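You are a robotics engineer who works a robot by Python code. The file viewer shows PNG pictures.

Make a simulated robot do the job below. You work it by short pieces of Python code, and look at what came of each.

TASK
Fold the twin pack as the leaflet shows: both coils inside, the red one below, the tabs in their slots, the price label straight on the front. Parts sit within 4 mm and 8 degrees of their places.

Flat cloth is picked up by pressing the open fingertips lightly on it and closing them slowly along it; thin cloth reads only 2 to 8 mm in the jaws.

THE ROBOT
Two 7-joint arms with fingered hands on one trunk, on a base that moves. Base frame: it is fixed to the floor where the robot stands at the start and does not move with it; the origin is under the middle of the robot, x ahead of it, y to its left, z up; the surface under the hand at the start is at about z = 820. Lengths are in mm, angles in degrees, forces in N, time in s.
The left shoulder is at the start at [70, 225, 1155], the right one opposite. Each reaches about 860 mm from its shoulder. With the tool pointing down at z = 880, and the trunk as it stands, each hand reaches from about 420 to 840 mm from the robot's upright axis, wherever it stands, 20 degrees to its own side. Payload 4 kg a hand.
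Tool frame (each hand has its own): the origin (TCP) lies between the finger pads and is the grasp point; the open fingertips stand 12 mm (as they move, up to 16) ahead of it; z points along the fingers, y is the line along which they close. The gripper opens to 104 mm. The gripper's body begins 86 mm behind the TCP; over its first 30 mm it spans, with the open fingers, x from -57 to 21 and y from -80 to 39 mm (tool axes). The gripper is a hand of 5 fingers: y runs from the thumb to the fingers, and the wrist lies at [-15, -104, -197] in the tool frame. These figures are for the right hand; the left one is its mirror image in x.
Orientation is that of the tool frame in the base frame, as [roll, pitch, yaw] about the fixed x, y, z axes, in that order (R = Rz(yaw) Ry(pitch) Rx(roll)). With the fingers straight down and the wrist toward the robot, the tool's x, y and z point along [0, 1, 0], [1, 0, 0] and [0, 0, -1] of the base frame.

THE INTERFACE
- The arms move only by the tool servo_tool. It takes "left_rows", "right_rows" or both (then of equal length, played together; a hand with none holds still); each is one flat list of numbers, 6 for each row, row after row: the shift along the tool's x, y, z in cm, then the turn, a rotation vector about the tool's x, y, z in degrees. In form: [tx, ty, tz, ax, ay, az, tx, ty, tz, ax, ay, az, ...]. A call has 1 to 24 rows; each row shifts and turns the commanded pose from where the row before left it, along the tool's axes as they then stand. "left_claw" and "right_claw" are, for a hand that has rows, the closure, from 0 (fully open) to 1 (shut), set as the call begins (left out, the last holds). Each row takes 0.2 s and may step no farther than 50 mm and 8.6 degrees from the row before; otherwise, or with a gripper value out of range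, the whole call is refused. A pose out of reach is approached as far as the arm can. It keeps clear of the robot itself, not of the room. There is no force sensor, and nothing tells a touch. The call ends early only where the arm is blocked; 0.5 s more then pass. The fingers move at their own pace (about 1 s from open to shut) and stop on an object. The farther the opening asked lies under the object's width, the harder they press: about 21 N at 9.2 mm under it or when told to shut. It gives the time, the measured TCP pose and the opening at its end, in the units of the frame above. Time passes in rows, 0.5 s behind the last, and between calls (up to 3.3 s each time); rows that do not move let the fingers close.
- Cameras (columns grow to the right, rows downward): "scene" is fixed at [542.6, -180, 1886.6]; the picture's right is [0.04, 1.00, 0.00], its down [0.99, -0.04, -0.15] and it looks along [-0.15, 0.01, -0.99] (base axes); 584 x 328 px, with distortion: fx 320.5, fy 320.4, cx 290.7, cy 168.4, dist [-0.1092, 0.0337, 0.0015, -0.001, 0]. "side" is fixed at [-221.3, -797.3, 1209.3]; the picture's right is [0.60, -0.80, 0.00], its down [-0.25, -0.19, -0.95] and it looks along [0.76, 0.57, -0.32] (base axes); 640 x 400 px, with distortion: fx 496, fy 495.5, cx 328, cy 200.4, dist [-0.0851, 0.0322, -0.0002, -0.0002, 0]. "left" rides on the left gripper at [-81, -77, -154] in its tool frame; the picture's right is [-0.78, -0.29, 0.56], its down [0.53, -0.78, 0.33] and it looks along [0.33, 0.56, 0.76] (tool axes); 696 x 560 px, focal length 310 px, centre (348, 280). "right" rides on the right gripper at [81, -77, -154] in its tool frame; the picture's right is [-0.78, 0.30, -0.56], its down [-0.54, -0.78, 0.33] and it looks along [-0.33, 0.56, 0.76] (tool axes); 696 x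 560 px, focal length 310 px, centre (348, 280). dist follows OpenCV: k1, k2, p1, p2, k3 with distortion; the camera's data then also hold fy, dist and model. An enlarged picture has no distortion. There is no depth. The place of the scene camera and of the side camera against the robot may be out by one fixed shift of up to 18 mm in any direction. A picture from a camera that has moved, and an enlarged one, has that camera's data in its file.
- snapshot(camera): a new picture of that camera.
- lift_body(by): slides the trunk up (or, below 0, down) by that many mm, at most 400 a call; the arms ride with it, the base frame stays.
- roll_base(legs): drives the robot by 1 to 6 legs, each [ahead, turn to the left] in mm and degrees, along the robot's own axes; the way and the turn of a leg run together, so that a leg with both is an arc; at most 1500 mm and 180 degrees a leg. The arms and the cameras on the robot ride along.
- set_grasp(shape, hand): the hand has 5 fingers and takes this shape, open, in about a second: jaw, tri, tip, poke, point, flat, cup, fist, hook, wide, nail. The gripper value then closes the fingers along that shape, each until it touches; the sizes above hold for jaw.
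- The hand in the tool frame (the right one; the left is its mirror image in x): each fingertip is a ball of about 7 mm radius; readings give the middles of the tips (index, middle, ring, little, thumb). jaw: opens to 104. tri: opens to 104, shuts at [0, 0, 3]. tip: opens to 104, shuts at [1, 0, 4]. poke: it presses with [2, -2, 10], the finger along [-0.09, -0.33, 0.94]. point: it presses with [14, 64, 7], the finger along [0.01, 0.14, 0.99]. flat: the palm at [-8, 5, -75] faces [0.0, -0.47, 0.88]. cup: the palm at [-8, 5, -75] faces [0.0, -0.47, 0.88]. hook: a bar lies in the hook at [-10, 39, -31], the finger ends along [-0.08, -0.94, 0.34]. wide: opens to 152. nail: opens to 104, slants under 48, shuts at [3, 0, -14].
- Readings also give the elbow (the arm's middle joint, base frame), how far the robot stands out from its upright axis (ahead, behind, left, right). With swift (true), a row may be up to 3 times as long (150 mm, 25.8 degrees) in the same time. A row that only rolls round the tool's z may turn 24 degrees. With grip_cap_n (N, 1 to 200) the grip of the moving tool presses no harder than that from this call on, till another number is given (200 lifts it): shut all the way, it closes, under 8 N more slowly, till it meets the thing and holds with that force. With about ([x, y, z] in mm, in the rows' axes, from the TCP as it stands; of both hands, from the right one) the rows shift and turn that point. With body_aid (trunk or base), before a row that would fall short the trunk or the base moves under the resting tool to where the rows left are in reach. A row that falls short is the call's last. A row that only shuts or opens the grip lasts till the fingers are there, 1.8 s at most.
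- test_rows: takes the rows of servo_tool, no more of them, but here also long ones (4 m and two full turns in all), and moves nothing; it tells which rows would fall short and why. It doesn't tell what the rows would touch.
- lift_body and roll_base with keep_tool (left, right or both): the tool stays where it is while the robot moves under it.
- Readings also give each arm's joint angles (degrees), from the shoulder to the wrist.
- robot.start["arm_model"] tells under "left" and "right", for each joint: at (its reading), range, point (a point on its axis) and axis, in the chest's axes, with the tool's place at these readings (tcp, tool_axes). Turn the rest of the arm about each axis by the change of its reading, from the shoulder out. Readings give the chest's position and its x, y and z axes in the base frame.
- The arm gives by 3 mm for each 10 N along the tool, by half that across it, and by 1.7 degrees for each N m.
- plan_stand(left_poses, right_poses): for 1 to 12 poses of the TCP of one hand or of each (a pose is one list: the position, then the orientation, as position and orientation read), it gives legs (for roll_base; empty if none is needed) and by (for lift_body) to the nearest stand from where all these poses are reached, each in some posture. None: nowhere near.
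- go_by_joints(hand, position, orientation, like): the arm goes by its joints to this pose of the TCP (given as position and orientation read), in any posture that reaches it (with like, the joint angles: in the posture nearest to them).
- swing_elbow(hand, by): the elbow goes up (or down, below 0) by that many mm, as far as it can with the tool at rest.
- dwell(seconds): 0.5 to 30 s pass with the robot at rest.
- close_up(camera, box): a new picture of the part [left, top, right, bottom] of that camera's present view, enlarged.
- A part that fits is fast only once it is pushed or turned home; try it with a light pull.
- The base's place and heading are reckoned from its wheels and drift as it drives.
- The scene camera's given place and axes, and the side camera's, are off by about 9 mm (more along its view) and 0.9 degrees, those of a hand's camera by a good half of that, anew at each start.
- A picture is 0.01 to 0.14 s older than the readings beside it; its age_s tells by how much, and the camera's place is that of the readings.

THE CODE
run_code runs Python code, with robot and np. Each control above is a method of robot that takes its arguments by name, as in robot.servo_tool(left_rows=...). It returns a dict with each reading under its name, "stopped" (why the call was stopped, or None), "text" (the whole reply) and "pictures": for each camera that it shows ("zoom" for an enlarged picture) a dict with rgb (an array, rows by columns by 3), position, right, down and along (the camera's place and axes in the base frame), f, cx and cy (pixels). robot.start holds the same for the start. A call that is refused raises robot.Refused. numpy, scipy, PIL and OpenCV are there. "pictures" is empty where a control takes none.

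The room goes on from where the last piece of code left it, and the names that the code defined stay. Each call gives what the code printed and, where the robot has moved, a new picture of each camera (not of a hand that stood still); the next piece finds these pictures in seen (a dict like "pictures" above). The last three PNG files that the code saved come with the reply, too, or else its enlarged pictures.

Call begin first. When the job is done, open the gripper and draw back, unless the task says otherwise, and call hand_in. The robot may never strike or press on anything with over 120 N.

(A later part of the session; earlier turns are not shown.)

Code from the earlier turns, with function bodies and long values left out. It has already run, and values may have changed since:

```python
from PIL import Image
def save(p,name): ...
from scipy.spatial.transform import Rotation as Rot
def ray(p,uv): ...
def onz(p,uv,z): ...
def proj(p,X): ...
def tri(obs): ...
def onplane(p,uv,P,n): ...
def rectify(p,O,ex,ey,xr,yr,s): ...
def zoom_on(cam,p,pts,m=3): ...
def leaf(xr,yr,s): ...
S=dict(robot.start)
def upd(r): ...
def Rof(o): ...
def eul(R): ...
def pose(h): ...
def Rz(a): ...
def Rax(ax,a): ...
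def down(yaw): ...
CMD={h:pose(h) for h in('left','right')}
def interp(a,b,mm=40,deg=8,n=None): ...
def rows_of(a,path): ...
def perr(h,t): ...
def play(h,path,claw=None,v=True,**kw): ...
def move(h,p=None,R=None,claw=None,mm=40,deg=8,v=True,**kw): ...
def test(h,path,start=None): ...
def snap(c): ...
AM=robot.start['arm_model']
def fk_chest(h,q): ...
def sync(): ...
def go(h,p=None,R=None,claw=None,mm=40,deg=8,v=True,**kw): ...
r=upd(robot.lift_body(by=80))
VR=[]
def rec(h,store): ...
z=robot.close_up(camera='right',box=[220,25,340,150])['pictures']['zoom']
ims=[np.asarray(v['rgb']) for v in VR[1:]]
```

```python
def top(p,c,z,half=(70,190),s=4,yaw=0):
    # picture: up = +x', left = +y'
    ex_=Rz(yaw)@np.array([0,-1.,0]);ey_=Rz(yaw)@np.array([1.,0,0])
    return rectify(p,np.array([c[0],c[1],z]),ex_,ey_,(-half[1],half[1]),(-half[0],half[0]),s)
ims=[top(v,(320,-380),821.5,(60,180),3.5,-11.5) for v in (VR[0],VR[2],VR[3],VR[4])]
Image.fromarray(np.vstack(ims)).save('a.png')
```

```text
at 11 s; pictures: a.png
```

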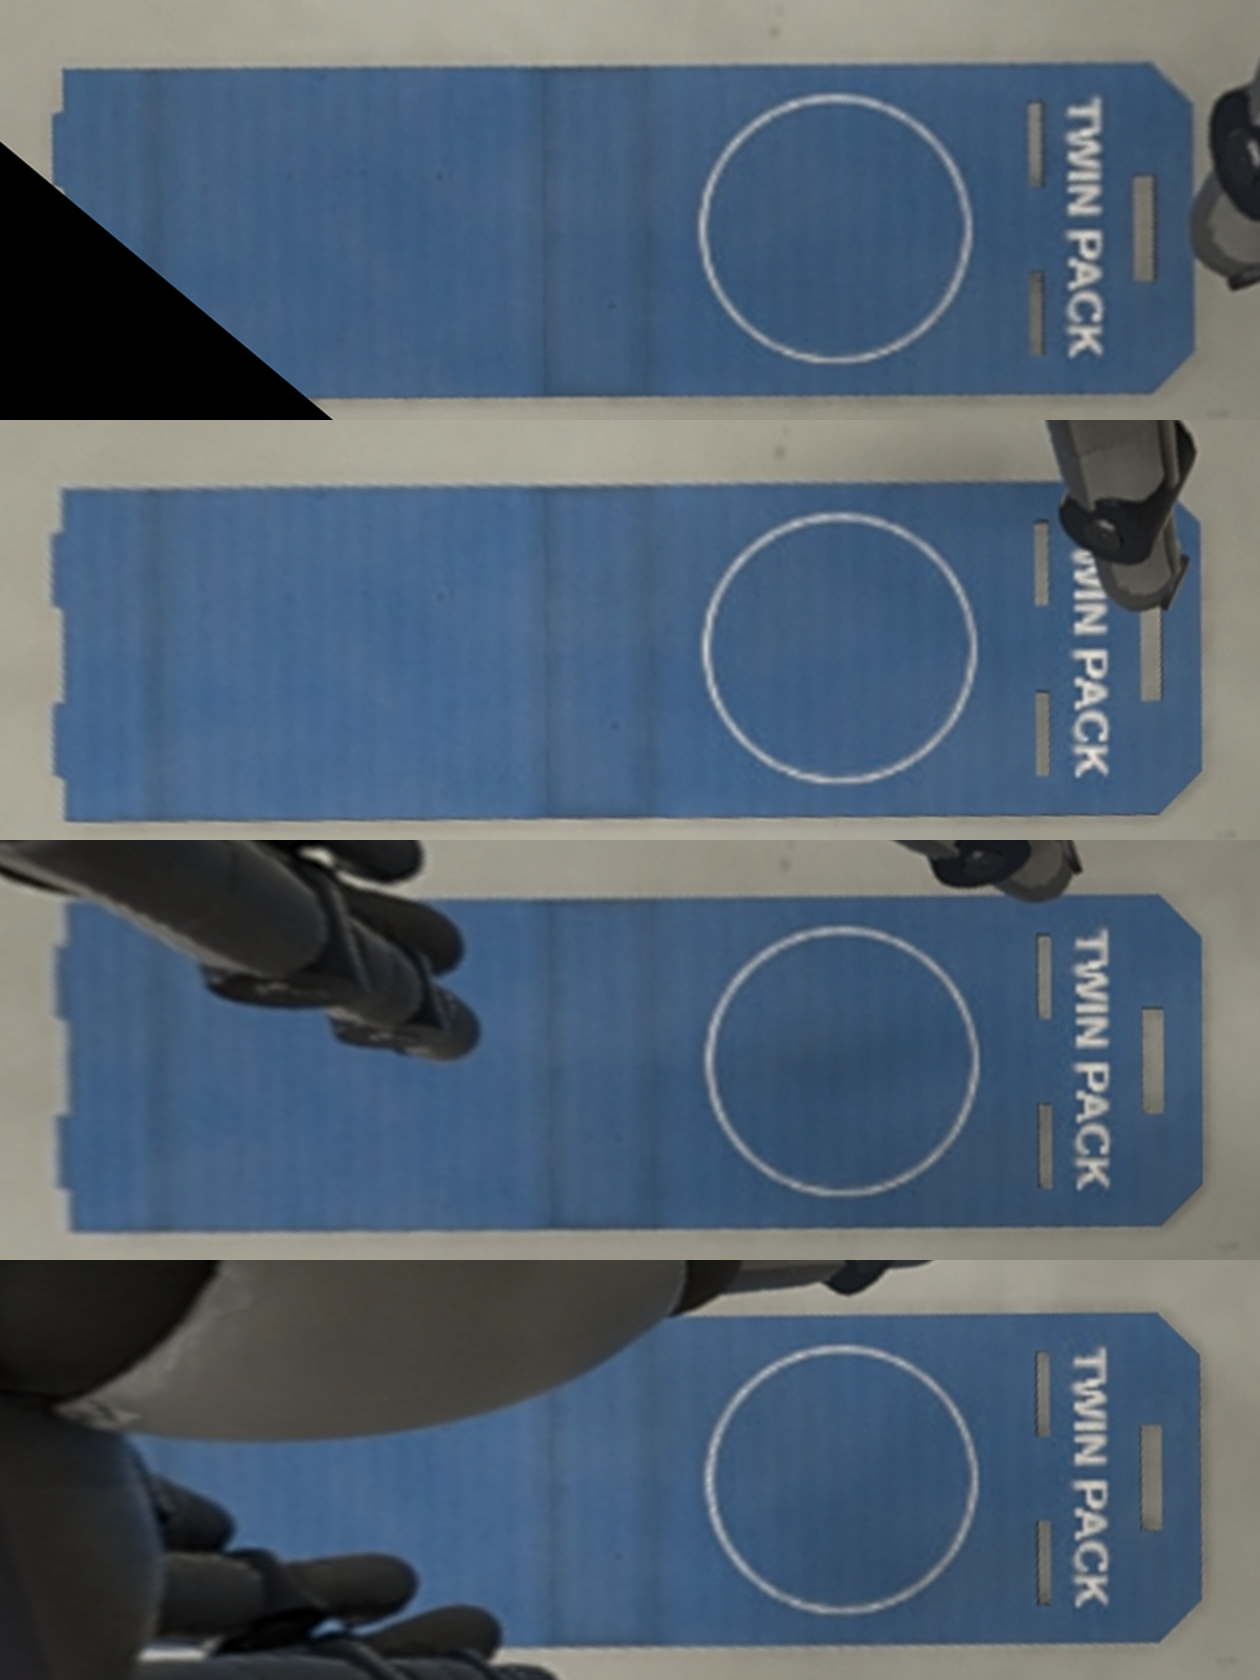

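```python
from scipy.optimize import least_squares
from scipy.ndimage import map_coordinates,gaussian_filter
def corr(p,c):
    q=dict(p);M=np.stack([p['right'],p['down'],p['along']],1).astype(float)
    U,_,Vt=np.linalg.svd(M);M=U@Vt
    q['position']=np.array(p['position'],float)+M@np.array(c[:3])
    M=M@Rot.from_rotvec(np.radians(c[3:6])).as_matrix()
    q['right'],q['down'],q['along']=M.T;return q
# card frame: origin crease1 centre, A toward hang end, B away from robot
def cardpts(g):
    W,Lh,Le,ra,rr,ch=g
    pts=[]
    def seg(p,q,n,kind):
        p=np.array(p,float);q=np.array(q,float);d=(q-p)/np.linalg.norm(q-p);nn=np.array([d[1],-d[0]])
        for t in np.linspace(0.12,0.88,n):pts.append((*(p+(q-p)*t),*nn,kind))
    h=W/2
    seg((-Le,-h),(0,-h),10,0);seg((0,-h),(Lh-ch,-h),12,0);seg((Lh-ch,-h),(Lh,-h+ch),3,0);seg((Lh,-h+ch),(Lh,h-ch),10,0);seg((Lh,h-ch),(Lh-ch,h),3,0)
    seg((Lh-ch,h),(0,h),12,0);seg((0,h),(-Le,h),10,0);seg((-Le,10),(-Le,-10),4,0);seg((-Le,h),(-Le,h-10),2,0);seg((-Le,-h+10),(-Le,-h),2,0)
    for t in np.linspace(0,2*np.pi,36,endpoint=False):pts.append((ra+rr*np.cos(t),rr*np.sin(t),np.cos(t),np.sin(t),1))
    return np.array(pts)
def cardaxes(yaw): return Rz(yaw)@np.array([0,-1.,0]),Rz(yaw)@np.array([1.,0,0])
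def cw(cp,ab):
    A,B=cardaxes(cp[3]);ab=np.atleast_2d(ab);return np.array(cp[:3])+ab[:,:1]*A+ab[:,1:2]*B
def blue(p):
    if '_b' not in p:
        im=np.asarray(p['rgb']).astype(float);p['_b']=gaussian_filter(im[...,2]-im[...,0],0.6);p['_r']=gaussian_filter(im[...,0],0.7)
    return p['_b'],p['_r']
def match(p,q,X,Xn,kind,rng=5):
    b,rd=blue(p);uv=proj(q,X);un=proj(q,Xn)-uv;un/=np.linalg.norm(un,axis=1)[:,None]
    dep=(X-q['position'])@q['along']
    out=[];ts=np.arange(-rng,rng+.01,0.25);H,W=b.shape
    for i in range(len(X)):
        P=uv[i]+ts[:,None]*un[i]
        if dep[i]<20 or P[:,0].min()<2 or P[:,1].min()<2 or P[:,0].max()>W-3 or P[:,1].max()>H-3:continue
        s=map_coordinates(b,[P[:,1],P[:,0]],order=1)
        if kind[i]==0:
            if s[:4].mean()<35 or s[-4:].mean()>5:continue
            rr=map_coordinates(rd,[P[:,1],P[:,0]],order=1)
            if rr[-4:].mean()<100:continue
            g=-np.gradient(s);k=g.argmax();w=np.clip(g-g.max()*0.4,0,None);t=(w*ts).sum()/w.sum()
        else:
            if s[:3].mean()<35 or s[-3:].mean()<35:continue
            s=map_coordinates(rd,[P[:,1],P[:,0]],order=1)
            if s.max()-s.min()<40:continue
            w=np.clip(s-(s.max()+s.min())/2,0,None);t=(w*ts).sum()/w.sum()
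        out.append((i,*(uv[i]+t*un[i]),*un[i]))
    return np.array(out).reshape(-1,5)
def calib(views,c0,cp0,g0,fitg=True,fitc=True,rngs=(9,6,4,4),zprior=None):
    nv=len(views);x=np.r_[c0,cp0,g0,np.zeros(6*nv)]
    for rng in rngs:
        M=[]
        cpn=cardpts(x[10:16]);X=cw(x[6:10],cpn[:,:2]);Xn=cw(x[6:10],cpn[:,:2]+cpn[:,2:4])
        for k,v in enumerate(views):M.append(match(v,corr(v,x[:6]+x[16+6*k:22+6*k]),X,Xn,cpn[:,4],rng))
        def res(x):
            cpn=cardpts(x[10:16]);X=cw(x[6:10],cpn[:,:2]);o=[]
            for k,v in enumerate(views):
                m=M[k]
                if len(m)==0:continue
                uv=proj(corr(v,x[:6]+x[16+6*k:22+6*k]),X[m[:,0].astype(int)]);o.append(((uv-m[:,1:3])*m[:,3:5]).sum(1)/0.4)
            o.append(x[16:]/np.tile([.4,.4,.4,.1,.1,.1],nv))
            o.append(x[:6]/np.array([3,3,3,.4,.4,.4]) if fitc else (x[:6]-c0)*1e3)
            o.append((x[10:16]-g0)*(0.2 if fitg else 1e3))
            if zprior is not None:o.append([(x[8]-zprior[0])/zprior[1]])
            return np.concatenate(o)
        s=least_squares(res,x,loss='soft_l1');x=s.x
    n=sum(len(m) for m in M);print('n',[len(m) for m in M],'rms px',np.sqrt(np.mean(s.fun[:n]**2))*0.4)
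    return x,s
A,B=cardaxes(-11.2)
o=np.array([320,-380,821.5])+cardaxes(-11.5)[0]*(653/3.5-180)+cardaxes(-11.5)[1]*(60-225/3.5)
x,s=calib(VR,np.zeros(6),np.r_[o,-11.2],np.array([94.3,156.5,168.5,53.5,38.2,12]))
print(x[:6],x[6:10],x[10:16]);print(x[16:].reshape(-1,6))
print(np.sqrt(np.diag(np.linalg.inv(s.jac.T@s.jac)))[:16])
```

```text
n [88, 80, 100, 92, 78] rms px 0.17777353311184257
[ 2.29 -0.61  1.71  0.1  -0.04  0.08] [ 316.07 -381.63  824.66  -11.14] [ 93.6  158.14 162.14  56.64  37.25  11.97]
[[ 0.03  0.02 -0.07  0.05 -0.02 -0.05]
 [-0.45  0.18  0.19 -0.04 -0.03  0.06]
 [ 0.15  0.12  1.23  0.01  0.04 -0.03]
 [-0.03 -0.16 -0.08  0.01 -0.01 -0.02]
 [ 0.23 -0.17 -0.97 -0.03  0.02  0.05]]
[2.22 1.47 2.9  0.24 0.16 0.31 0.71 0.79 4.21 0.4  0.65 1.15 1.24 0.57 0.26 0.12]
at 11 s; pictures: none, as the robot has not moved
```

```python
def trygo(h,p,R,**k):
    try: go(h,p,R,**k);return True
    except RuntimeError as e:
        if str(e)=='stopped':raise
        return False
go('right',[310,-450,920],down(70),deg=7)
for P,R in [([320,-420,905],Rax([1,0,0],35)@down(45)),([340,-400,900],Rax([1,0,0],35)@down(0)),([330,-470,910],down(0)),([310,-490,900],Rax([1,0,0],-25)@down(-20)),([310,-490,900],down(-40))]:
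    if trygo('right',P,R,deg=7): rec('right',VR)
x,s=calib(VR,x[:6],x[6:10],x[10:16])
print(x[:6],x[6:10],x[10:16]);print(x[16:].reshape(-1,6))
print(np.sqrt(np.diag(np.linalg.inv(s.jac.T@s.jac)))[:16])
```

```text
right at [ 307.6 -450.6  920.1] err [ 2.4  0.6 -0.1] [0.03 0.09 0.5 ] w 103.8 q [-24. 126. -40. 108.  16.  42.  37.]
right at [ 319.  -420.2  905.7] err [ 1.   0.2 -0.7] [-0.01 -0.22  0.32] w 103.8 q [-31. 106. -35.  92.  27.  63.  54.]
right at [ 338.  -400.6  900.8] err [ 2.   0.6 -0.8] [-0.1  -0.08  0.24] w 103.8 q [-23. 115. -45. 113.  61.  33.  63.]
right at [ 329.3 -470.5  910.7] err [ 0.7  0.5 -0.7] [ 0.2 -0.   0.2] w 103.8 q [-20. 128. -48. 126. 127.  24. -14.]
right hand would fall short: row 1 (row 1: joint 2, 5 at its end (1 is at the shoulder); short by 5.0 mm and 6.0 degrees; another posture of the arm reaches the last pose; with body_aid the robot looks for a place from which the rows are in reach)
right fingertips at the last pose, as now bent (base frame): [[365.0, -504.0, 904.0], [360.0, -520.0, 910.0], [355.0, -532.0, 920.0], [348.0, -536.0, 943.0], [253.0, -473.0, 890.0]]
right at [ 308.7 -488.2  901. ] err [ 1.3 -1.8 -1. ] [ 0.05  0.22 -0.2 ] w 103.8 q [-45. 144. -39. 133. 164.  47.   7.]
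n [88, 80, 101, 92, 77, 73, 65, 83, 73] rms px 0.1892672610374571
[-0.1  -0.15  4.85 -0.08  0.02  0.34] [ 316.88 -378.83  820.72  -11.47] [ 93.56 160.88 159.24  59.42  37.23  11.94]
[[ 0.08  0.2   0.03 -0.    0.01 -0.06]
 [-0.4   0.39  0.21 -0.08 -0.02  0.07]
 [ 0.12  0.28  1.22 -0.01  0.07 -0.01]
 [ 0.01 -0.1  -0.01  0.01  0.02 -0.01]
 [ 0.41 -0.12 -0.81 -0.04  0.04  0.03]
 [-0.47 -0.01 -0.22 -0.02 -0.05  0.02]
 [ 0.02 -0.05  0.53  0.02 -0.02 -0.17]
 [-0.39 -0.1   0.01  0.07 -0.08  0.02]
 [ 0.82 -0.53 -0.49  0.05  0.03  0.05]]
[0.55 0.61 0.97 0.13 0.11 0.18 0.45 0.61 1.3  0.22 0.55 0.97 0.99 0.43 0.22 0.11]
at 21 s; pictures: scene, right, side
```

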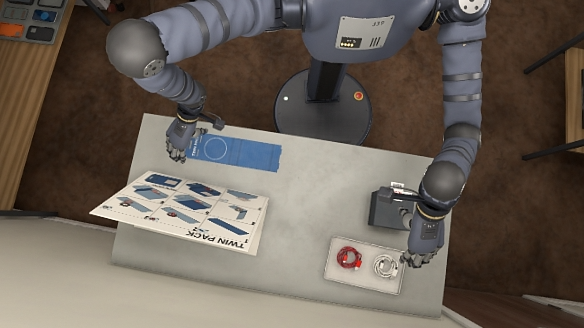

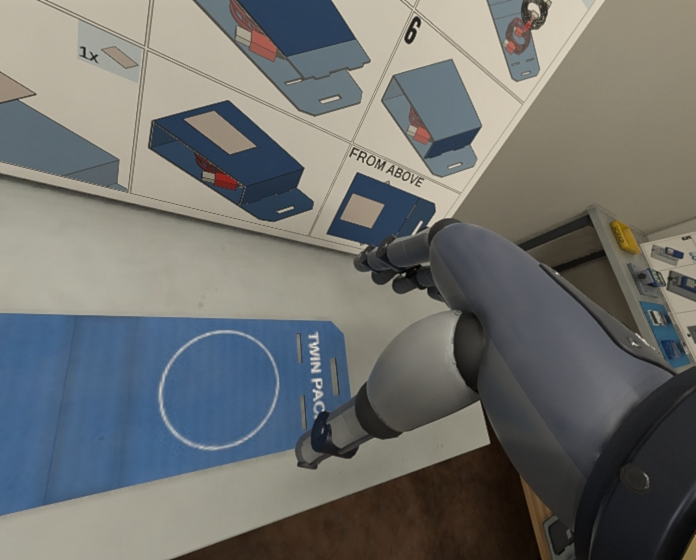

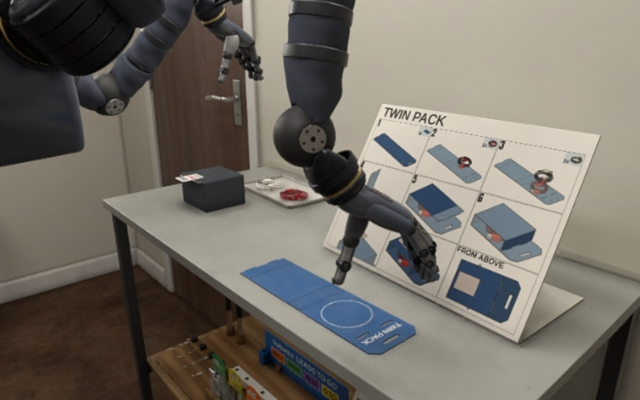

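```python
CAL={'right':x[:6].copy(),'left':np.zeros(6)}
cp=x[6:10].copy();g=x[10:16].copy()
# put origin so that ring centre is at a=53.5 for now
sh=g[3]-53.5;cp[:3]+=cardaxes(cp[3])[0]*sh;g[1]-=sh;g[2]+=sh;g[3]-=sh
print(cp,g)
def cardview(p,cp,ar,br,s,dz=0):
    A,B=cardaxes(cp[3]);return rectify(p,np.array(cp[:3])+[0,0,dz],A,B,ar,br,s)
vs=[corr(v,x[:6]+x[16+6*k:22+6*k]) for k,v in enumerate(VR)]
from PIL import ImageDraw
def grid(im,ar,br,s,step=10):
    I=Image.fromarray(im);d=ImageDraw.Draw(I)
    for a in np.arange(np.ceil(ar[0]/step)*step,ar[1],step):
        u=(a-ar[0])*s;d.line([(u,0),(u,8)],fill=(255,0,0));d.text((u+2,8),str(int(a)),fill=(255,0,0))
    for b in np.arange(np.ceil(br[0]/step)*step,br[1],step):
        v=(br[1]-b)*s;d.line([(0,v),(8,v)],fill=(255,0,0));d.text((10,v-5),str(int(b)),fill=(255,0,0))
    return I
for k in (0,1,2,5,6,8):
    im=cardview(vs[k],cp,(-175,160),(-6,6),5).astype(float).mean((0,2));a=-175+np.arange(len(im))/5
    o=[]
    for c in(-141,-30,0):
        m=(abs(a-c)<5);o.append(a[m][im[m].argmin()])
    print(k,np.round(o,1))
grid(cardview(vs[4],cp,(80,165),(-55,55),8),(80,165),(-55,55),8).save('a.png')
grid(cardview(vs[2],cp,(-180,-120),(-55,55),8),(-180,-120),(-55,55),8).save('b.png')
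z=robot.close_up(camera='right',box=[0,300,260,520])['pictures']['zoom']
grid(cardview(corr(z,x[:6]+x[16+48:22+48]),cp,(-50,30),(-55,55),8),(-50,30),(-55,55),8).save('c.png')
```

```text
[ 315.7  -384.63  820.72  -11.47] [ 93.56 154.96 165.16  53.5   37.23  11.94]
0 [-138.4  -28.6    0.4]
1 [-138.4  -28.6    0.6]
2 [-138.8  -28.6    0.6]
5 [-139.   -28.4    0.8]
6 [-138.6  -28.8    4.8]
8 [-145.8  -28.6    0.4]
at 21 s; pictures: a.png, b.png, c.png
```

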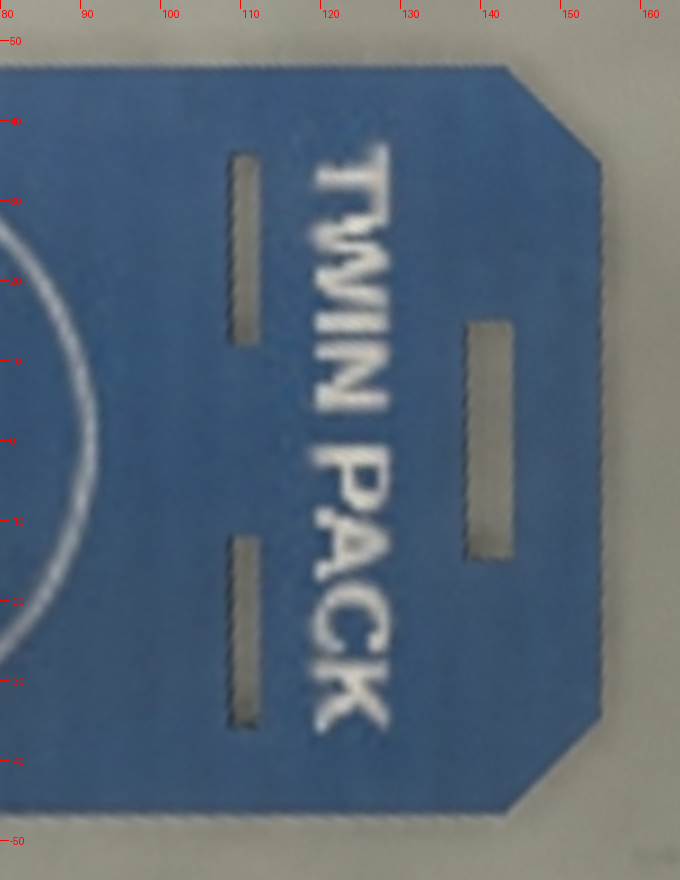

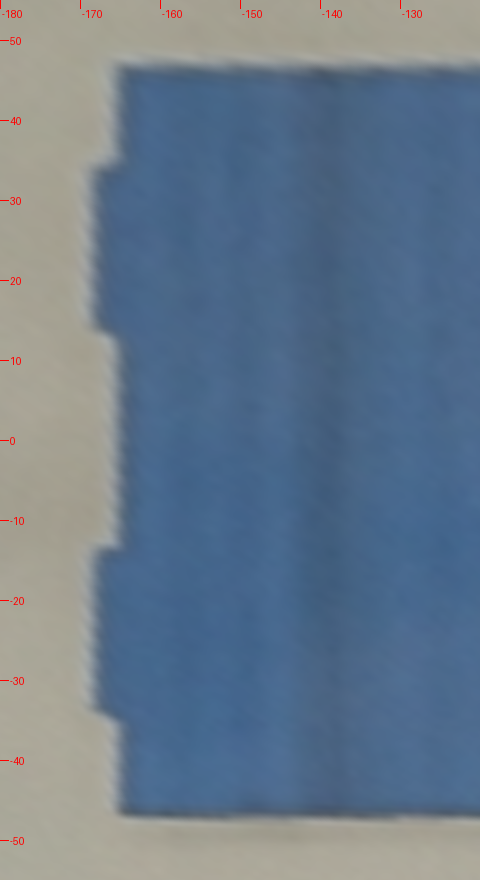

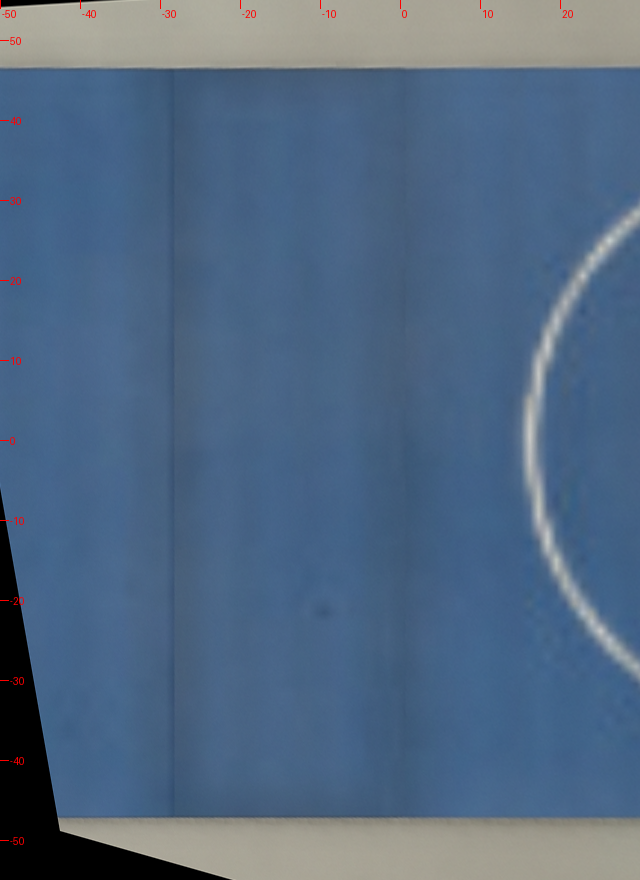

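```python
cp[:3]+=cardaxes(cp[3])[0]*0.5;g[1]-=.5;g[2]+=.5;g[3]-=.5
G0=g.copy();CP0=cp.copy()
go('left',[450,340,1120],down(0))
go('right',[330,-470,930],down(0),deg=7)
go('right',[360,-400,950],down(40),deg=7)
go('right',[450,-130,960],down(30),deg=7)
go('right',[640,-20,930],down(10),deg=7)
VT=[];rec('right',VT);print(S['right_elbow'])
```

```text
left at [ 449.3  340.2 1121.9] err [ 0.7 -0.2 -1.9] [ 0.1  0.1 -0. ] w 103.6 q [ 46.  80. -25. 128.  72. -84.  42.]
right at [ 328.9 -470.3  930.6] err [ 1.1  0.3 -0.6] [ 0.1 -0.  -0. ] w 103.8 q [-24. 135. -48. 127. 119.  29.  -1.]
right at [ 357.1 -399.3  951.5] err [ 2.9 -0.7 -1.5] [-0.   0.   0.1] w 103.8 q [-24. 137. -37. 122.  62.  26.  28.]
right at [ 446.8 -128.7  960.2] err [ 3.2 -1.3 -0.2] [0.31 0.06 0.2 ] w 103.8 q [-64. 137.  42. 130.  40. -40.  82.]
right hand would fall short: row 1 (row 1: joint 1, 2 at its end (1 is at the shoulder); short by 161.0 mm and 15.0 degrees; another posture of the arm reaches the last pose; with body_aid the robot looks for a place from which the rows are in reach)
right fingertips at the last pose, as now bent (base frame): [[695.0, -4.0, 927.0], [699.0, -21.0, 926.0], [702.0, -38.0, 930.0], [703.0, -53.0, 949.0], [581.0, -31.0, 928.0]]
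Traceback (most recent call last):
  File "code13", line 8, in <module>
    go('right',[640,-20,930],down(10),deg=7)
    ~~^^^^^^^^^^^^^^^^^^^^^^^^^^^^^^^^^^^^^^
  File "code7", line 8, in go
    print(t);raise RuntimeError('unreachable')
             ^^^^^^^^^^^^^^^^^^^^^^^^^^^^^^^^^
RuntimeError: unreachable
at 29 s; pictures: scene, right, left, side
```

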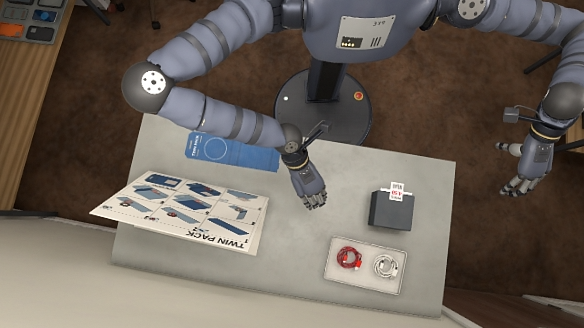

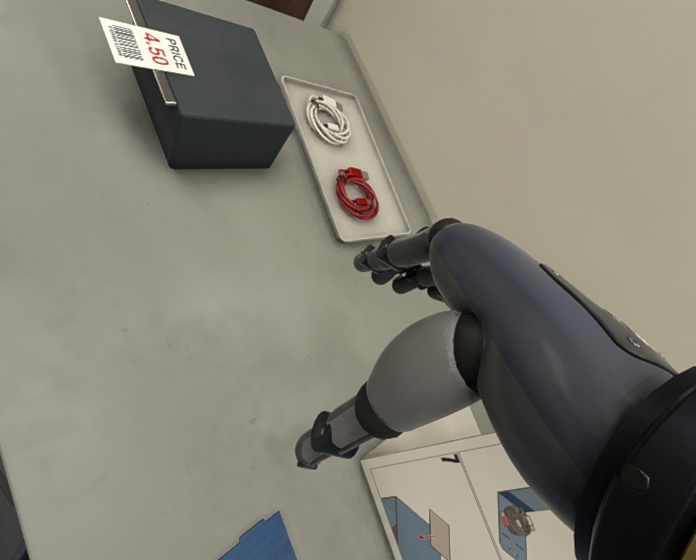

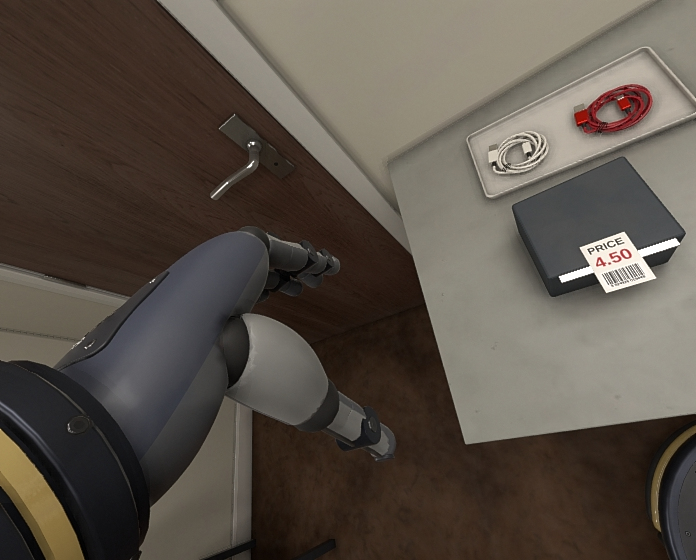

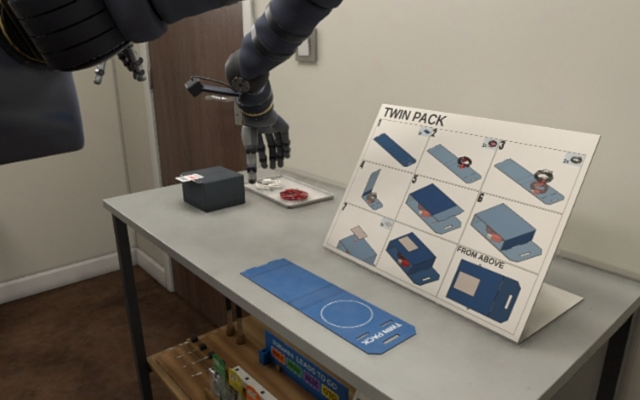

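```python
def _rv(a,t):
    K=np.array([[0,-a[2],a[1]],[a[2],0,-a[0]],[-a[1],a[0],0]]);return np.eye(3)+np.sin(t)*K+(1-np.cos(t))*K@K
_M={h:(np.array(AM[h]['point']),np.array(AM[h]['axis'])/np.linalg.norm(AM[h]['axis'],axis=1)[:,None],np.array(AM[h]['at']),np.array(AM[h]['range']),np.array(AM[h]['tcp']),Rot.from_matrix(np.array(AM[h]['tool_axes']).T).as_matrix()) for h in('left','right')}
def fkc(h,q):
    Pt,Ax,at,rg,tcp,Rt=_M[h];R=np.eye(3);t=np.zeros(3);pts=np.zeros((7,3));axs=np.zeros((7,3))
    for i in range(7):
        P=R@Pt[i]+t;a=R@Ax[i];pts[i]=P;axs[i]=a
        Q=_rv(a,np.radians(q[i]-at[i]));R=Q@R;t=Q@(t-P)+P
    return R@tcp+t,R@Rt,pts,axs
def logR(R):
    c=np.clip((np.trace(R)-1)/2,-1,1);t=np.arccos(c);v=np.array([R[2,1]-R[1,2],R[0,2]-R[2,0],R[1,0]-R[0,1]])
    if t>3.1: return Rot.from_matrix(R).as_rotvec()
    return v*0.5 if t<1e-6 else v*t/(2*np.sin(t))
def chest(): return np.array(S['chest position'],float),np.array(S['chest axes'],float).T
def ik(h,p,R,q0,ch=None,it=60,center=0.0):
    c,Rc=ch or chest();p=Rc.T@(np.array(p)-c);R=Rc.T@R;rg=_M[h][3];q=np.array(q0,float)
    mid=rg.mean(1);half=(rg[:,1]-rg[:,0])/2
    for k in range(it):
        pp,RR,pts,axs=fkc(h,q)
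        e=np.r_[(p-pp)/300,logR(R@RR.T)]
        if np.linalg.norm(e)<2e-4 and (center==0 or k>it-6):break
        J=np.vstack([np.cross(axs,pp-pts).T/300,axs.T])
        Ji=J.T@np.linalg.inv(J@J.T+1e-3*np.eye(6));dq=Ji@e
        if center and k<it-5:
            u=(q-mid)/half;dq+=(np.eye(7)-np.linalg.pinv(J)@J)@(-center*u**5)
        m=np.abs(dq).max()
        if m>0.4:dq*=0.4/m
        q=np.clip(q+np.degrees(dq),rg[:,0],rg[:,1])
    pp,RR,pts,axs=fkc(h,q);e=np.r_[(p-pp)/300,logR(R@RR.T)]
    return q,np.linalg.norm(e),pts@Rc.T+c
def margin(h,q): rg=_M[h][3];return np.minimum(q-rg[:,0],rg[:,1]-q).min()
def iks(h,p,R,ch=None,n=25,seed=0):
    rs=np.random.RandomState(seed);rg=_M[h][3];out=[]
    for i in range(n):
        q,e,pts=ik(h,p,R,rs.uniform(rg[:,0],rg[:,1]),ch,it=60,center=0.3)
        if e<2e-3 and not any(np.abs(q-o[0]).max()<15 for o in out):out.append((q,margin(h,q),pts[3]))
    return sorted(out,key=lambda o:-o[1])
def track(h,path,q0,ch=None,center=0.3,it=14):
    q=q0;o=[]
    for p,R in path:
        q,e,pts=ik(h,p,R,q,ch,it=it,center=center);o.append((q,e,pts))
    return o
import time;t0=time.time()
for P,y in [([450,-130,960],30),([686,5,835],-11),([307,-437,840],121),([307,-437,840],0)]:
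    print(P,y)
    for o in iks('right',P,down(y))[:5]:print('  ',np.round(o[0]),round(o[1]),np.round(o[2]))
print(time.time()-t0)
```

```text
[450, -130, 960] 30
   [  73.   56.  -88.  130. -133.   62. -128.] 14 [ 264. -487. 1180.]
   [ 70.  56. -84. 130.  47. -63.  51.] 14 [ 261. -487. 1169.]
   [ 56.  54. -69. 130.  46. -69.  44.] 14 [ 249. -481. 1127.]
   [ 39.  47. -48. 130.  43. -79.  34.] 14 [ 229. -457. 1062.]
   [-60. 140.  36. 130.  37. -36.  89.] 6 [ 305. -427. 1355.]
[686, 5, 835] -11
   [ 63.   0. -79.  50.  28. -65.  71.] 23 [ 368. -208. 1091.]
   [  77.   -1. -110.   50. -129.   56.  -96.] 22 [ 391. -203. 1154.]
   [ 55.  -3. -60.  50.  12. -68.  61.] 20 [ 347. -193. 1057.]
   [  42.  -20.  -12.   50.  152.   65. -143.] 3 [ 293. -107. 1022.]
[307, -437, 840] 121
   [ 49.  84. -81.  94. -61.  75.  56.] 40 [ 113. -551. 1204.]
   [   1.   78.  -26.   94.  110.  -84. -120.] 31 [  91. -547. 1163.]
   [ 86.   2. 122.  94.  74.  88. -34.] 25 [ 398. -256. 1201.]
   [  81.   -0.  117.   94. -101.  -94.  145.] 21 [ 396. -241. 1175.]
   [-58. 115.   2.  94. -31.  57.  37.] 8 [ 198. -525. 1294.]
[307, -437, 840] 0
   [ 24. 103. -82. 125. -14. -23. 104.] 19 [  51. -551. 1289.]
   [-26.  13.  43. 125.  45. -77. -25.] 19 [ -58. -311.  945.]
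   [  65.   -9.  116.  125.  -22. -104. -123.] 11 [ 365. -192. 1088.]
   [160.  71. 133. 125. -34. -29. 134.] 10 [ 117. -541. 1322.]
   [ 95.  15. 138. 125. 137.  82.  23.] 9 [ 387. -322. 1250.]
5.269604444503784
at 29 s; pictures: none, as the robot has not moved
```

```python
print(S['right_elbow'],S['right_joint angles'])
r=upd(robot.swing_elbow(hand='right',by=-220));print(S['right_elbow'],S['right_joint angles'],perr('right',CMD['right']))
print(test('right',[(np.array([640,-20,930.]),down(10))]))
```

```text
[300.9, -442.5, 1333.2] [-64.0, 136.6, 42.0, 130.0, 40.0, -39.9, 82.0]
[296.0, -449.4, 1318.5] [-66.7, 134.2, 45.4, 130.0, 41.6, -41.6, 78.3] (array([0.9, 0.9, 0. ]), array([-0.1 ,  0.17,  0.1 ]))
right hand would fall short: row 1 (row 1: joint 1, 2 at its end (1 is at the shoulder); short by 161.0 mm and 15.0 degrees; another posture of the arm reaches the last pose; with body_aid the robot looks for a place from which the rows are in reach)
right fingertips at the last pose, as now bent (base frame): [[695.0, -4.0, 927.0], [699.0, -21.0, 926.0], [702.0, -38.0, 930.0], [703.0, -53.0, 949.0], [581.0, -31.0, 928.0]]
at 30 s; pictures: scene, side
```

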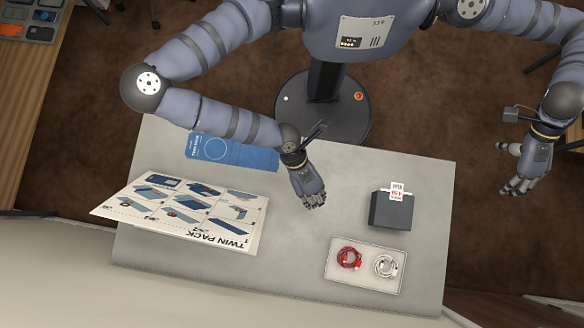

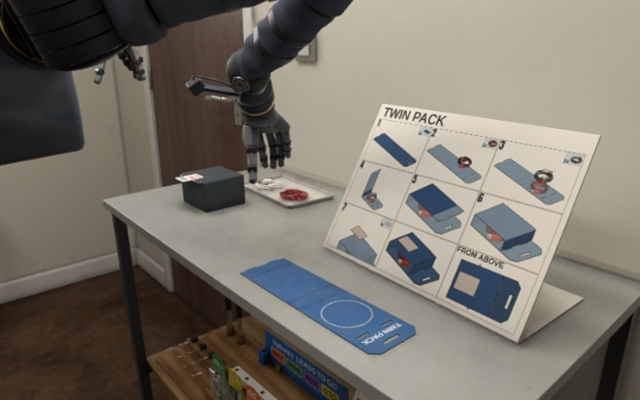

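```python
def jsim(h,q1,n=10):
    q0=np.array(S[h+'_joint angles']);c,Rc=chest()
    for t in np.linspace(0,1,n+1):
        p,R,pts,_=fkc(h,q0+(np.array(q1)-q0)*t);print(np.round(Rc@p+c),'el',np.round(Rc@pts[3]+c),'wr',np.round(Rc@pts[5]+c))
def gj(h,p,R,like=None):
    a=dict(hand=h,position=[float(v) for v in p],orientation=[float(v) for v in eul(R)])
    if like is not None:a['like']=[float(v) for v in like]
    r=upd(robot.go_by_joints(**a));CMD[h]=(np.array(p,float),R);e=perr(h,CMD[h])
    print(h,'at',pose(h)[0],'err',e[0],e[1],'q',np.round(S[h+'_joint angles']),'elbow',S[h+'_elbow']);return r
upd(robot.lift_body(by=150));sync()
P=np.array([520,-90,1130.])
q,e,pts=ik('right',P,down(20),[65,50,-75,120,46,-65,50]);print(q,e);jsim('right',q)
```

```text
[ 68.52  41.32 -75.26 116.48  46.14 -74.55  54.41] 0.0001682376153238594
[ 449. -129. 1109.] el [ 296. -450. 1467.] wr [ 366. -194. 1306.]
[ 488. -241. 1135.] el [ 238. -488. 1490.] wr [ 376. -262. 1328.]
[ 495. -335. 1156.] el [ 179. -518. 1488.] wr [ 372. -323. 1342.]
[ 484. -399. 1159.] el [ 130. -540. 1462.] wr [ 360. -369. 1343.]
[ 470. -427. 1142.] el [  98. -551. 1418.] wr [ 351. -395. 1329.]
[ 466. -417. 1116.] el [  89. -553. 1367.] wr [ 352. -398. 1308.]
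[ 475. -374. 1093.] el [ 106. -545. 1316.] wr [ 365. -377. 1288.]
[ 492. -307. 1083.] el [ 144. -528. 1278.] wr [ 387. -335. 1279.]
[ 508. -229. 1088.] el [ 198. -502. 1259.] wr [ 410. -276. 1284.]
[ 518. -153. 1107.] el [ 258. -468. 1264.] wr [ 425. -209. 1302.]
[ 520.  -90. 1130.] el [ 314. -427. 1293.] wr [ 427. -140. 1327.]
at 32 s; pictures: scene, right, left, side
```

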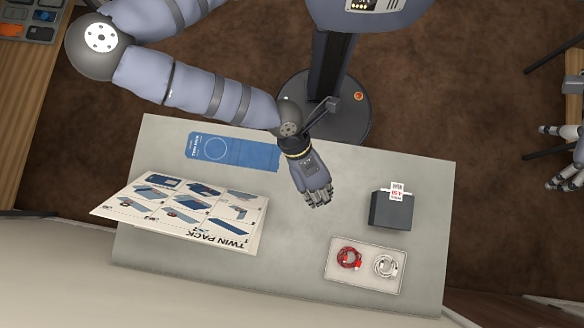

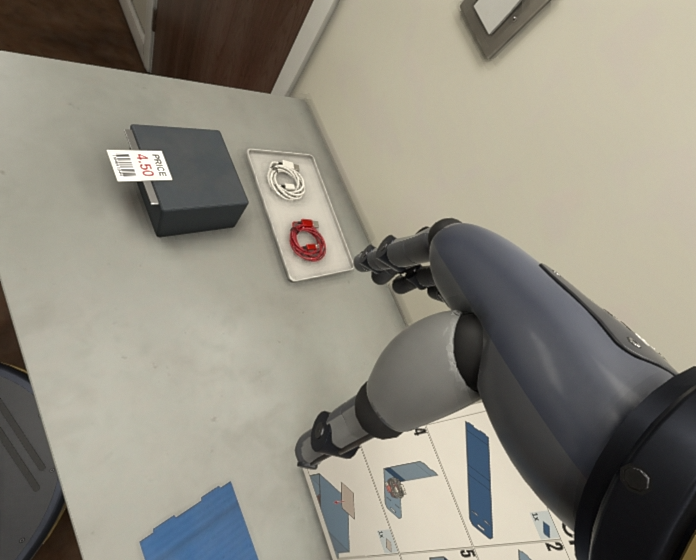

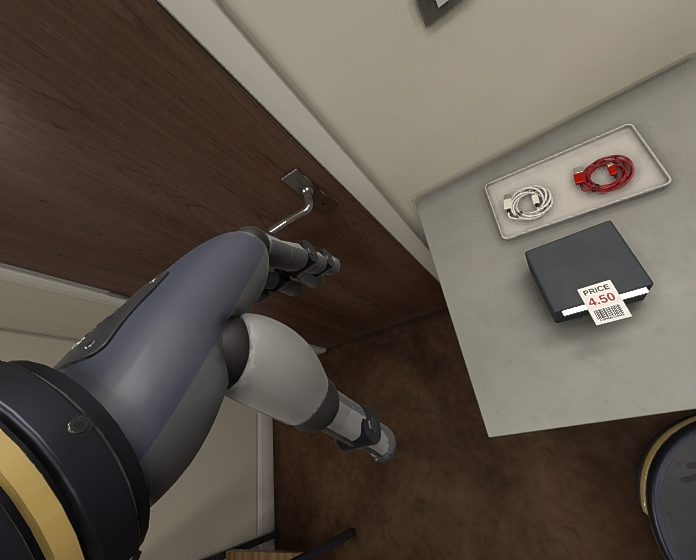

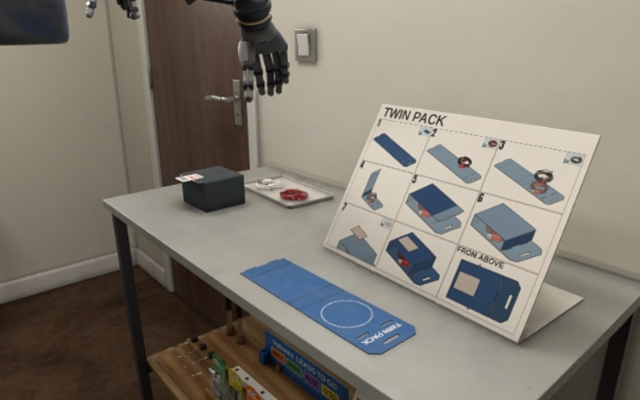

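```python
go('right',[450,-130,1170],down(30))
gj('right',[520,-90,1190],down(20),like=q)
go('right',[560,-60,1150],down(15))
upd(robot.lift_body(by=-180));sync();print(S['chest position'],pose('right')[0],pose('left')[0])
go('right',[660,-25,920],down(10),deg=7)
VT=[];rec('right',VT);print(S['right_elbow'])
```

```text
right at [ 451.6 -128.1 1171. ] err [-1.6 -1.9 -1. ] [-0.05  0.09  0.1 ] w 103.8 q [-53. 136.  43. 132.  57. -39.  72.]
right at [ 520.1  -90.7 1189.9] err [-0.1  0.7  0.1] [-0.06 -0.13  0.1 ] q [ 72.  40. -68. 118.  53. -82.  52.] elbow [325.2, -423.7, 1313.4]
right at [ 561.2  -59.6 1149.3] err [-1.2 -0.4  0.7] [-0.07 -0.12 -0.1 ] w 103.8 q [ 71.  32. -73. 107.  46. -80.  56.]
[0.1, -0.0, 1207.1] [561.1 -58.6 970.9] [ 449.1  340.  1092.4]
right at [659.7 -23.9 919.2] err [ 0.3 -1.1  0.8] [ 0.2   0.03 -0.1 ] w 103.9 q [ 71.  18. -76.  78.  42. -69.  51.]
[373.1, -309.7, 1101.8]
at 43 s; pictures: scene, right, left, side
```

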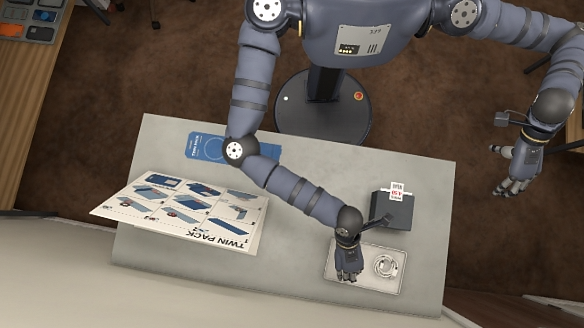

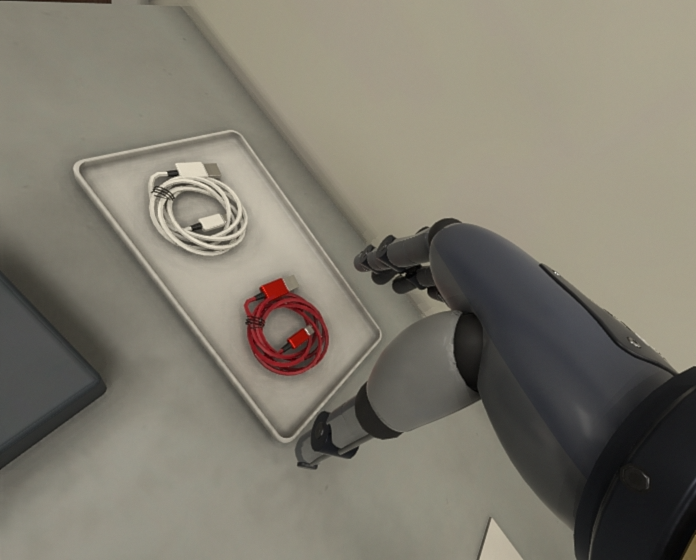

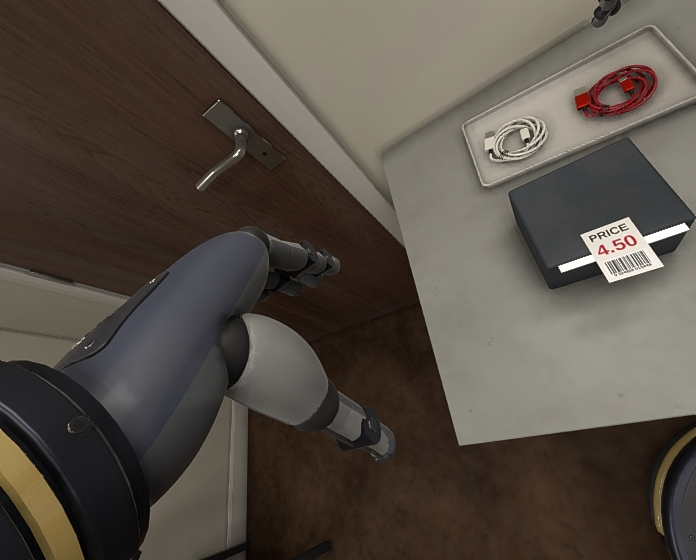

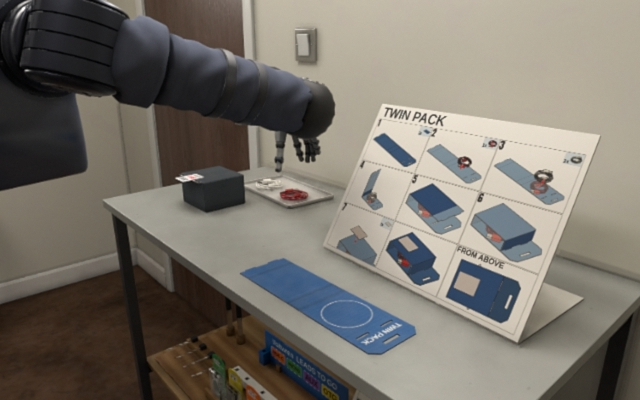

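```python
def cz(h,pts,m=4):
    p=corr(snap(h),CAL[h]);z=zoom_on(h,p,pts,m);z=corr(z,CAL[h]);z['tool']=pose(h);return z
def boxpts(c,r,zs): return [[c[0]+i*r,c[1]+j*r,z] for i in(-1,1) for j in(-1,1) for z in zs]
v=corr(VT[0],CAL['right'])
cr=onz(v,(288,333),829);cwh=onz(v,(199,215),829);print(cr,cwh)
zr1=cz('right',boxpts(cr,45,[822,838]));zw1=cz('right',boxpts(cwh,45,[822,838]))
go('right',[690,0,900],down(50),deg=7)
zr2=cz('right',boxpts(cr,45,[822,838]));zw2=cz('right',boxpts(cwh,45,[822,838]))
def tv(p,c,z,h=60,s=6,yaw=-11.47):
    A,B=cardaxes(yaw);return np.asarray(grid(rectify(p,np.array([c[0],c[1],z]),A,B,(-h,h),(-h,h),s),(-h,h),(-h,h),s))
Image.fromarray(np.vstack([np.hstack([tv(zr1,cr,830),tv(zr2,cr,830)]),np.hstack([tv(zw1,cwh,830),tv(zw2,cwh,830)])])).save('a.png')
save(zr1,'b.png');save(zr2,'c.png')
```

```text
[678.83 -12.78 829.  ] [709.16 103.08 829.  ]
right at [689.1  -1.8 898. ] err [0.9 1.8 2. ] [0.06 0.08 0.3 ] w 103.9 q [ 71.  12. -71.  54.  74. -54. -13.]
at 46 s; pictures: scene, right, side, a.png, b.png, c.png
```

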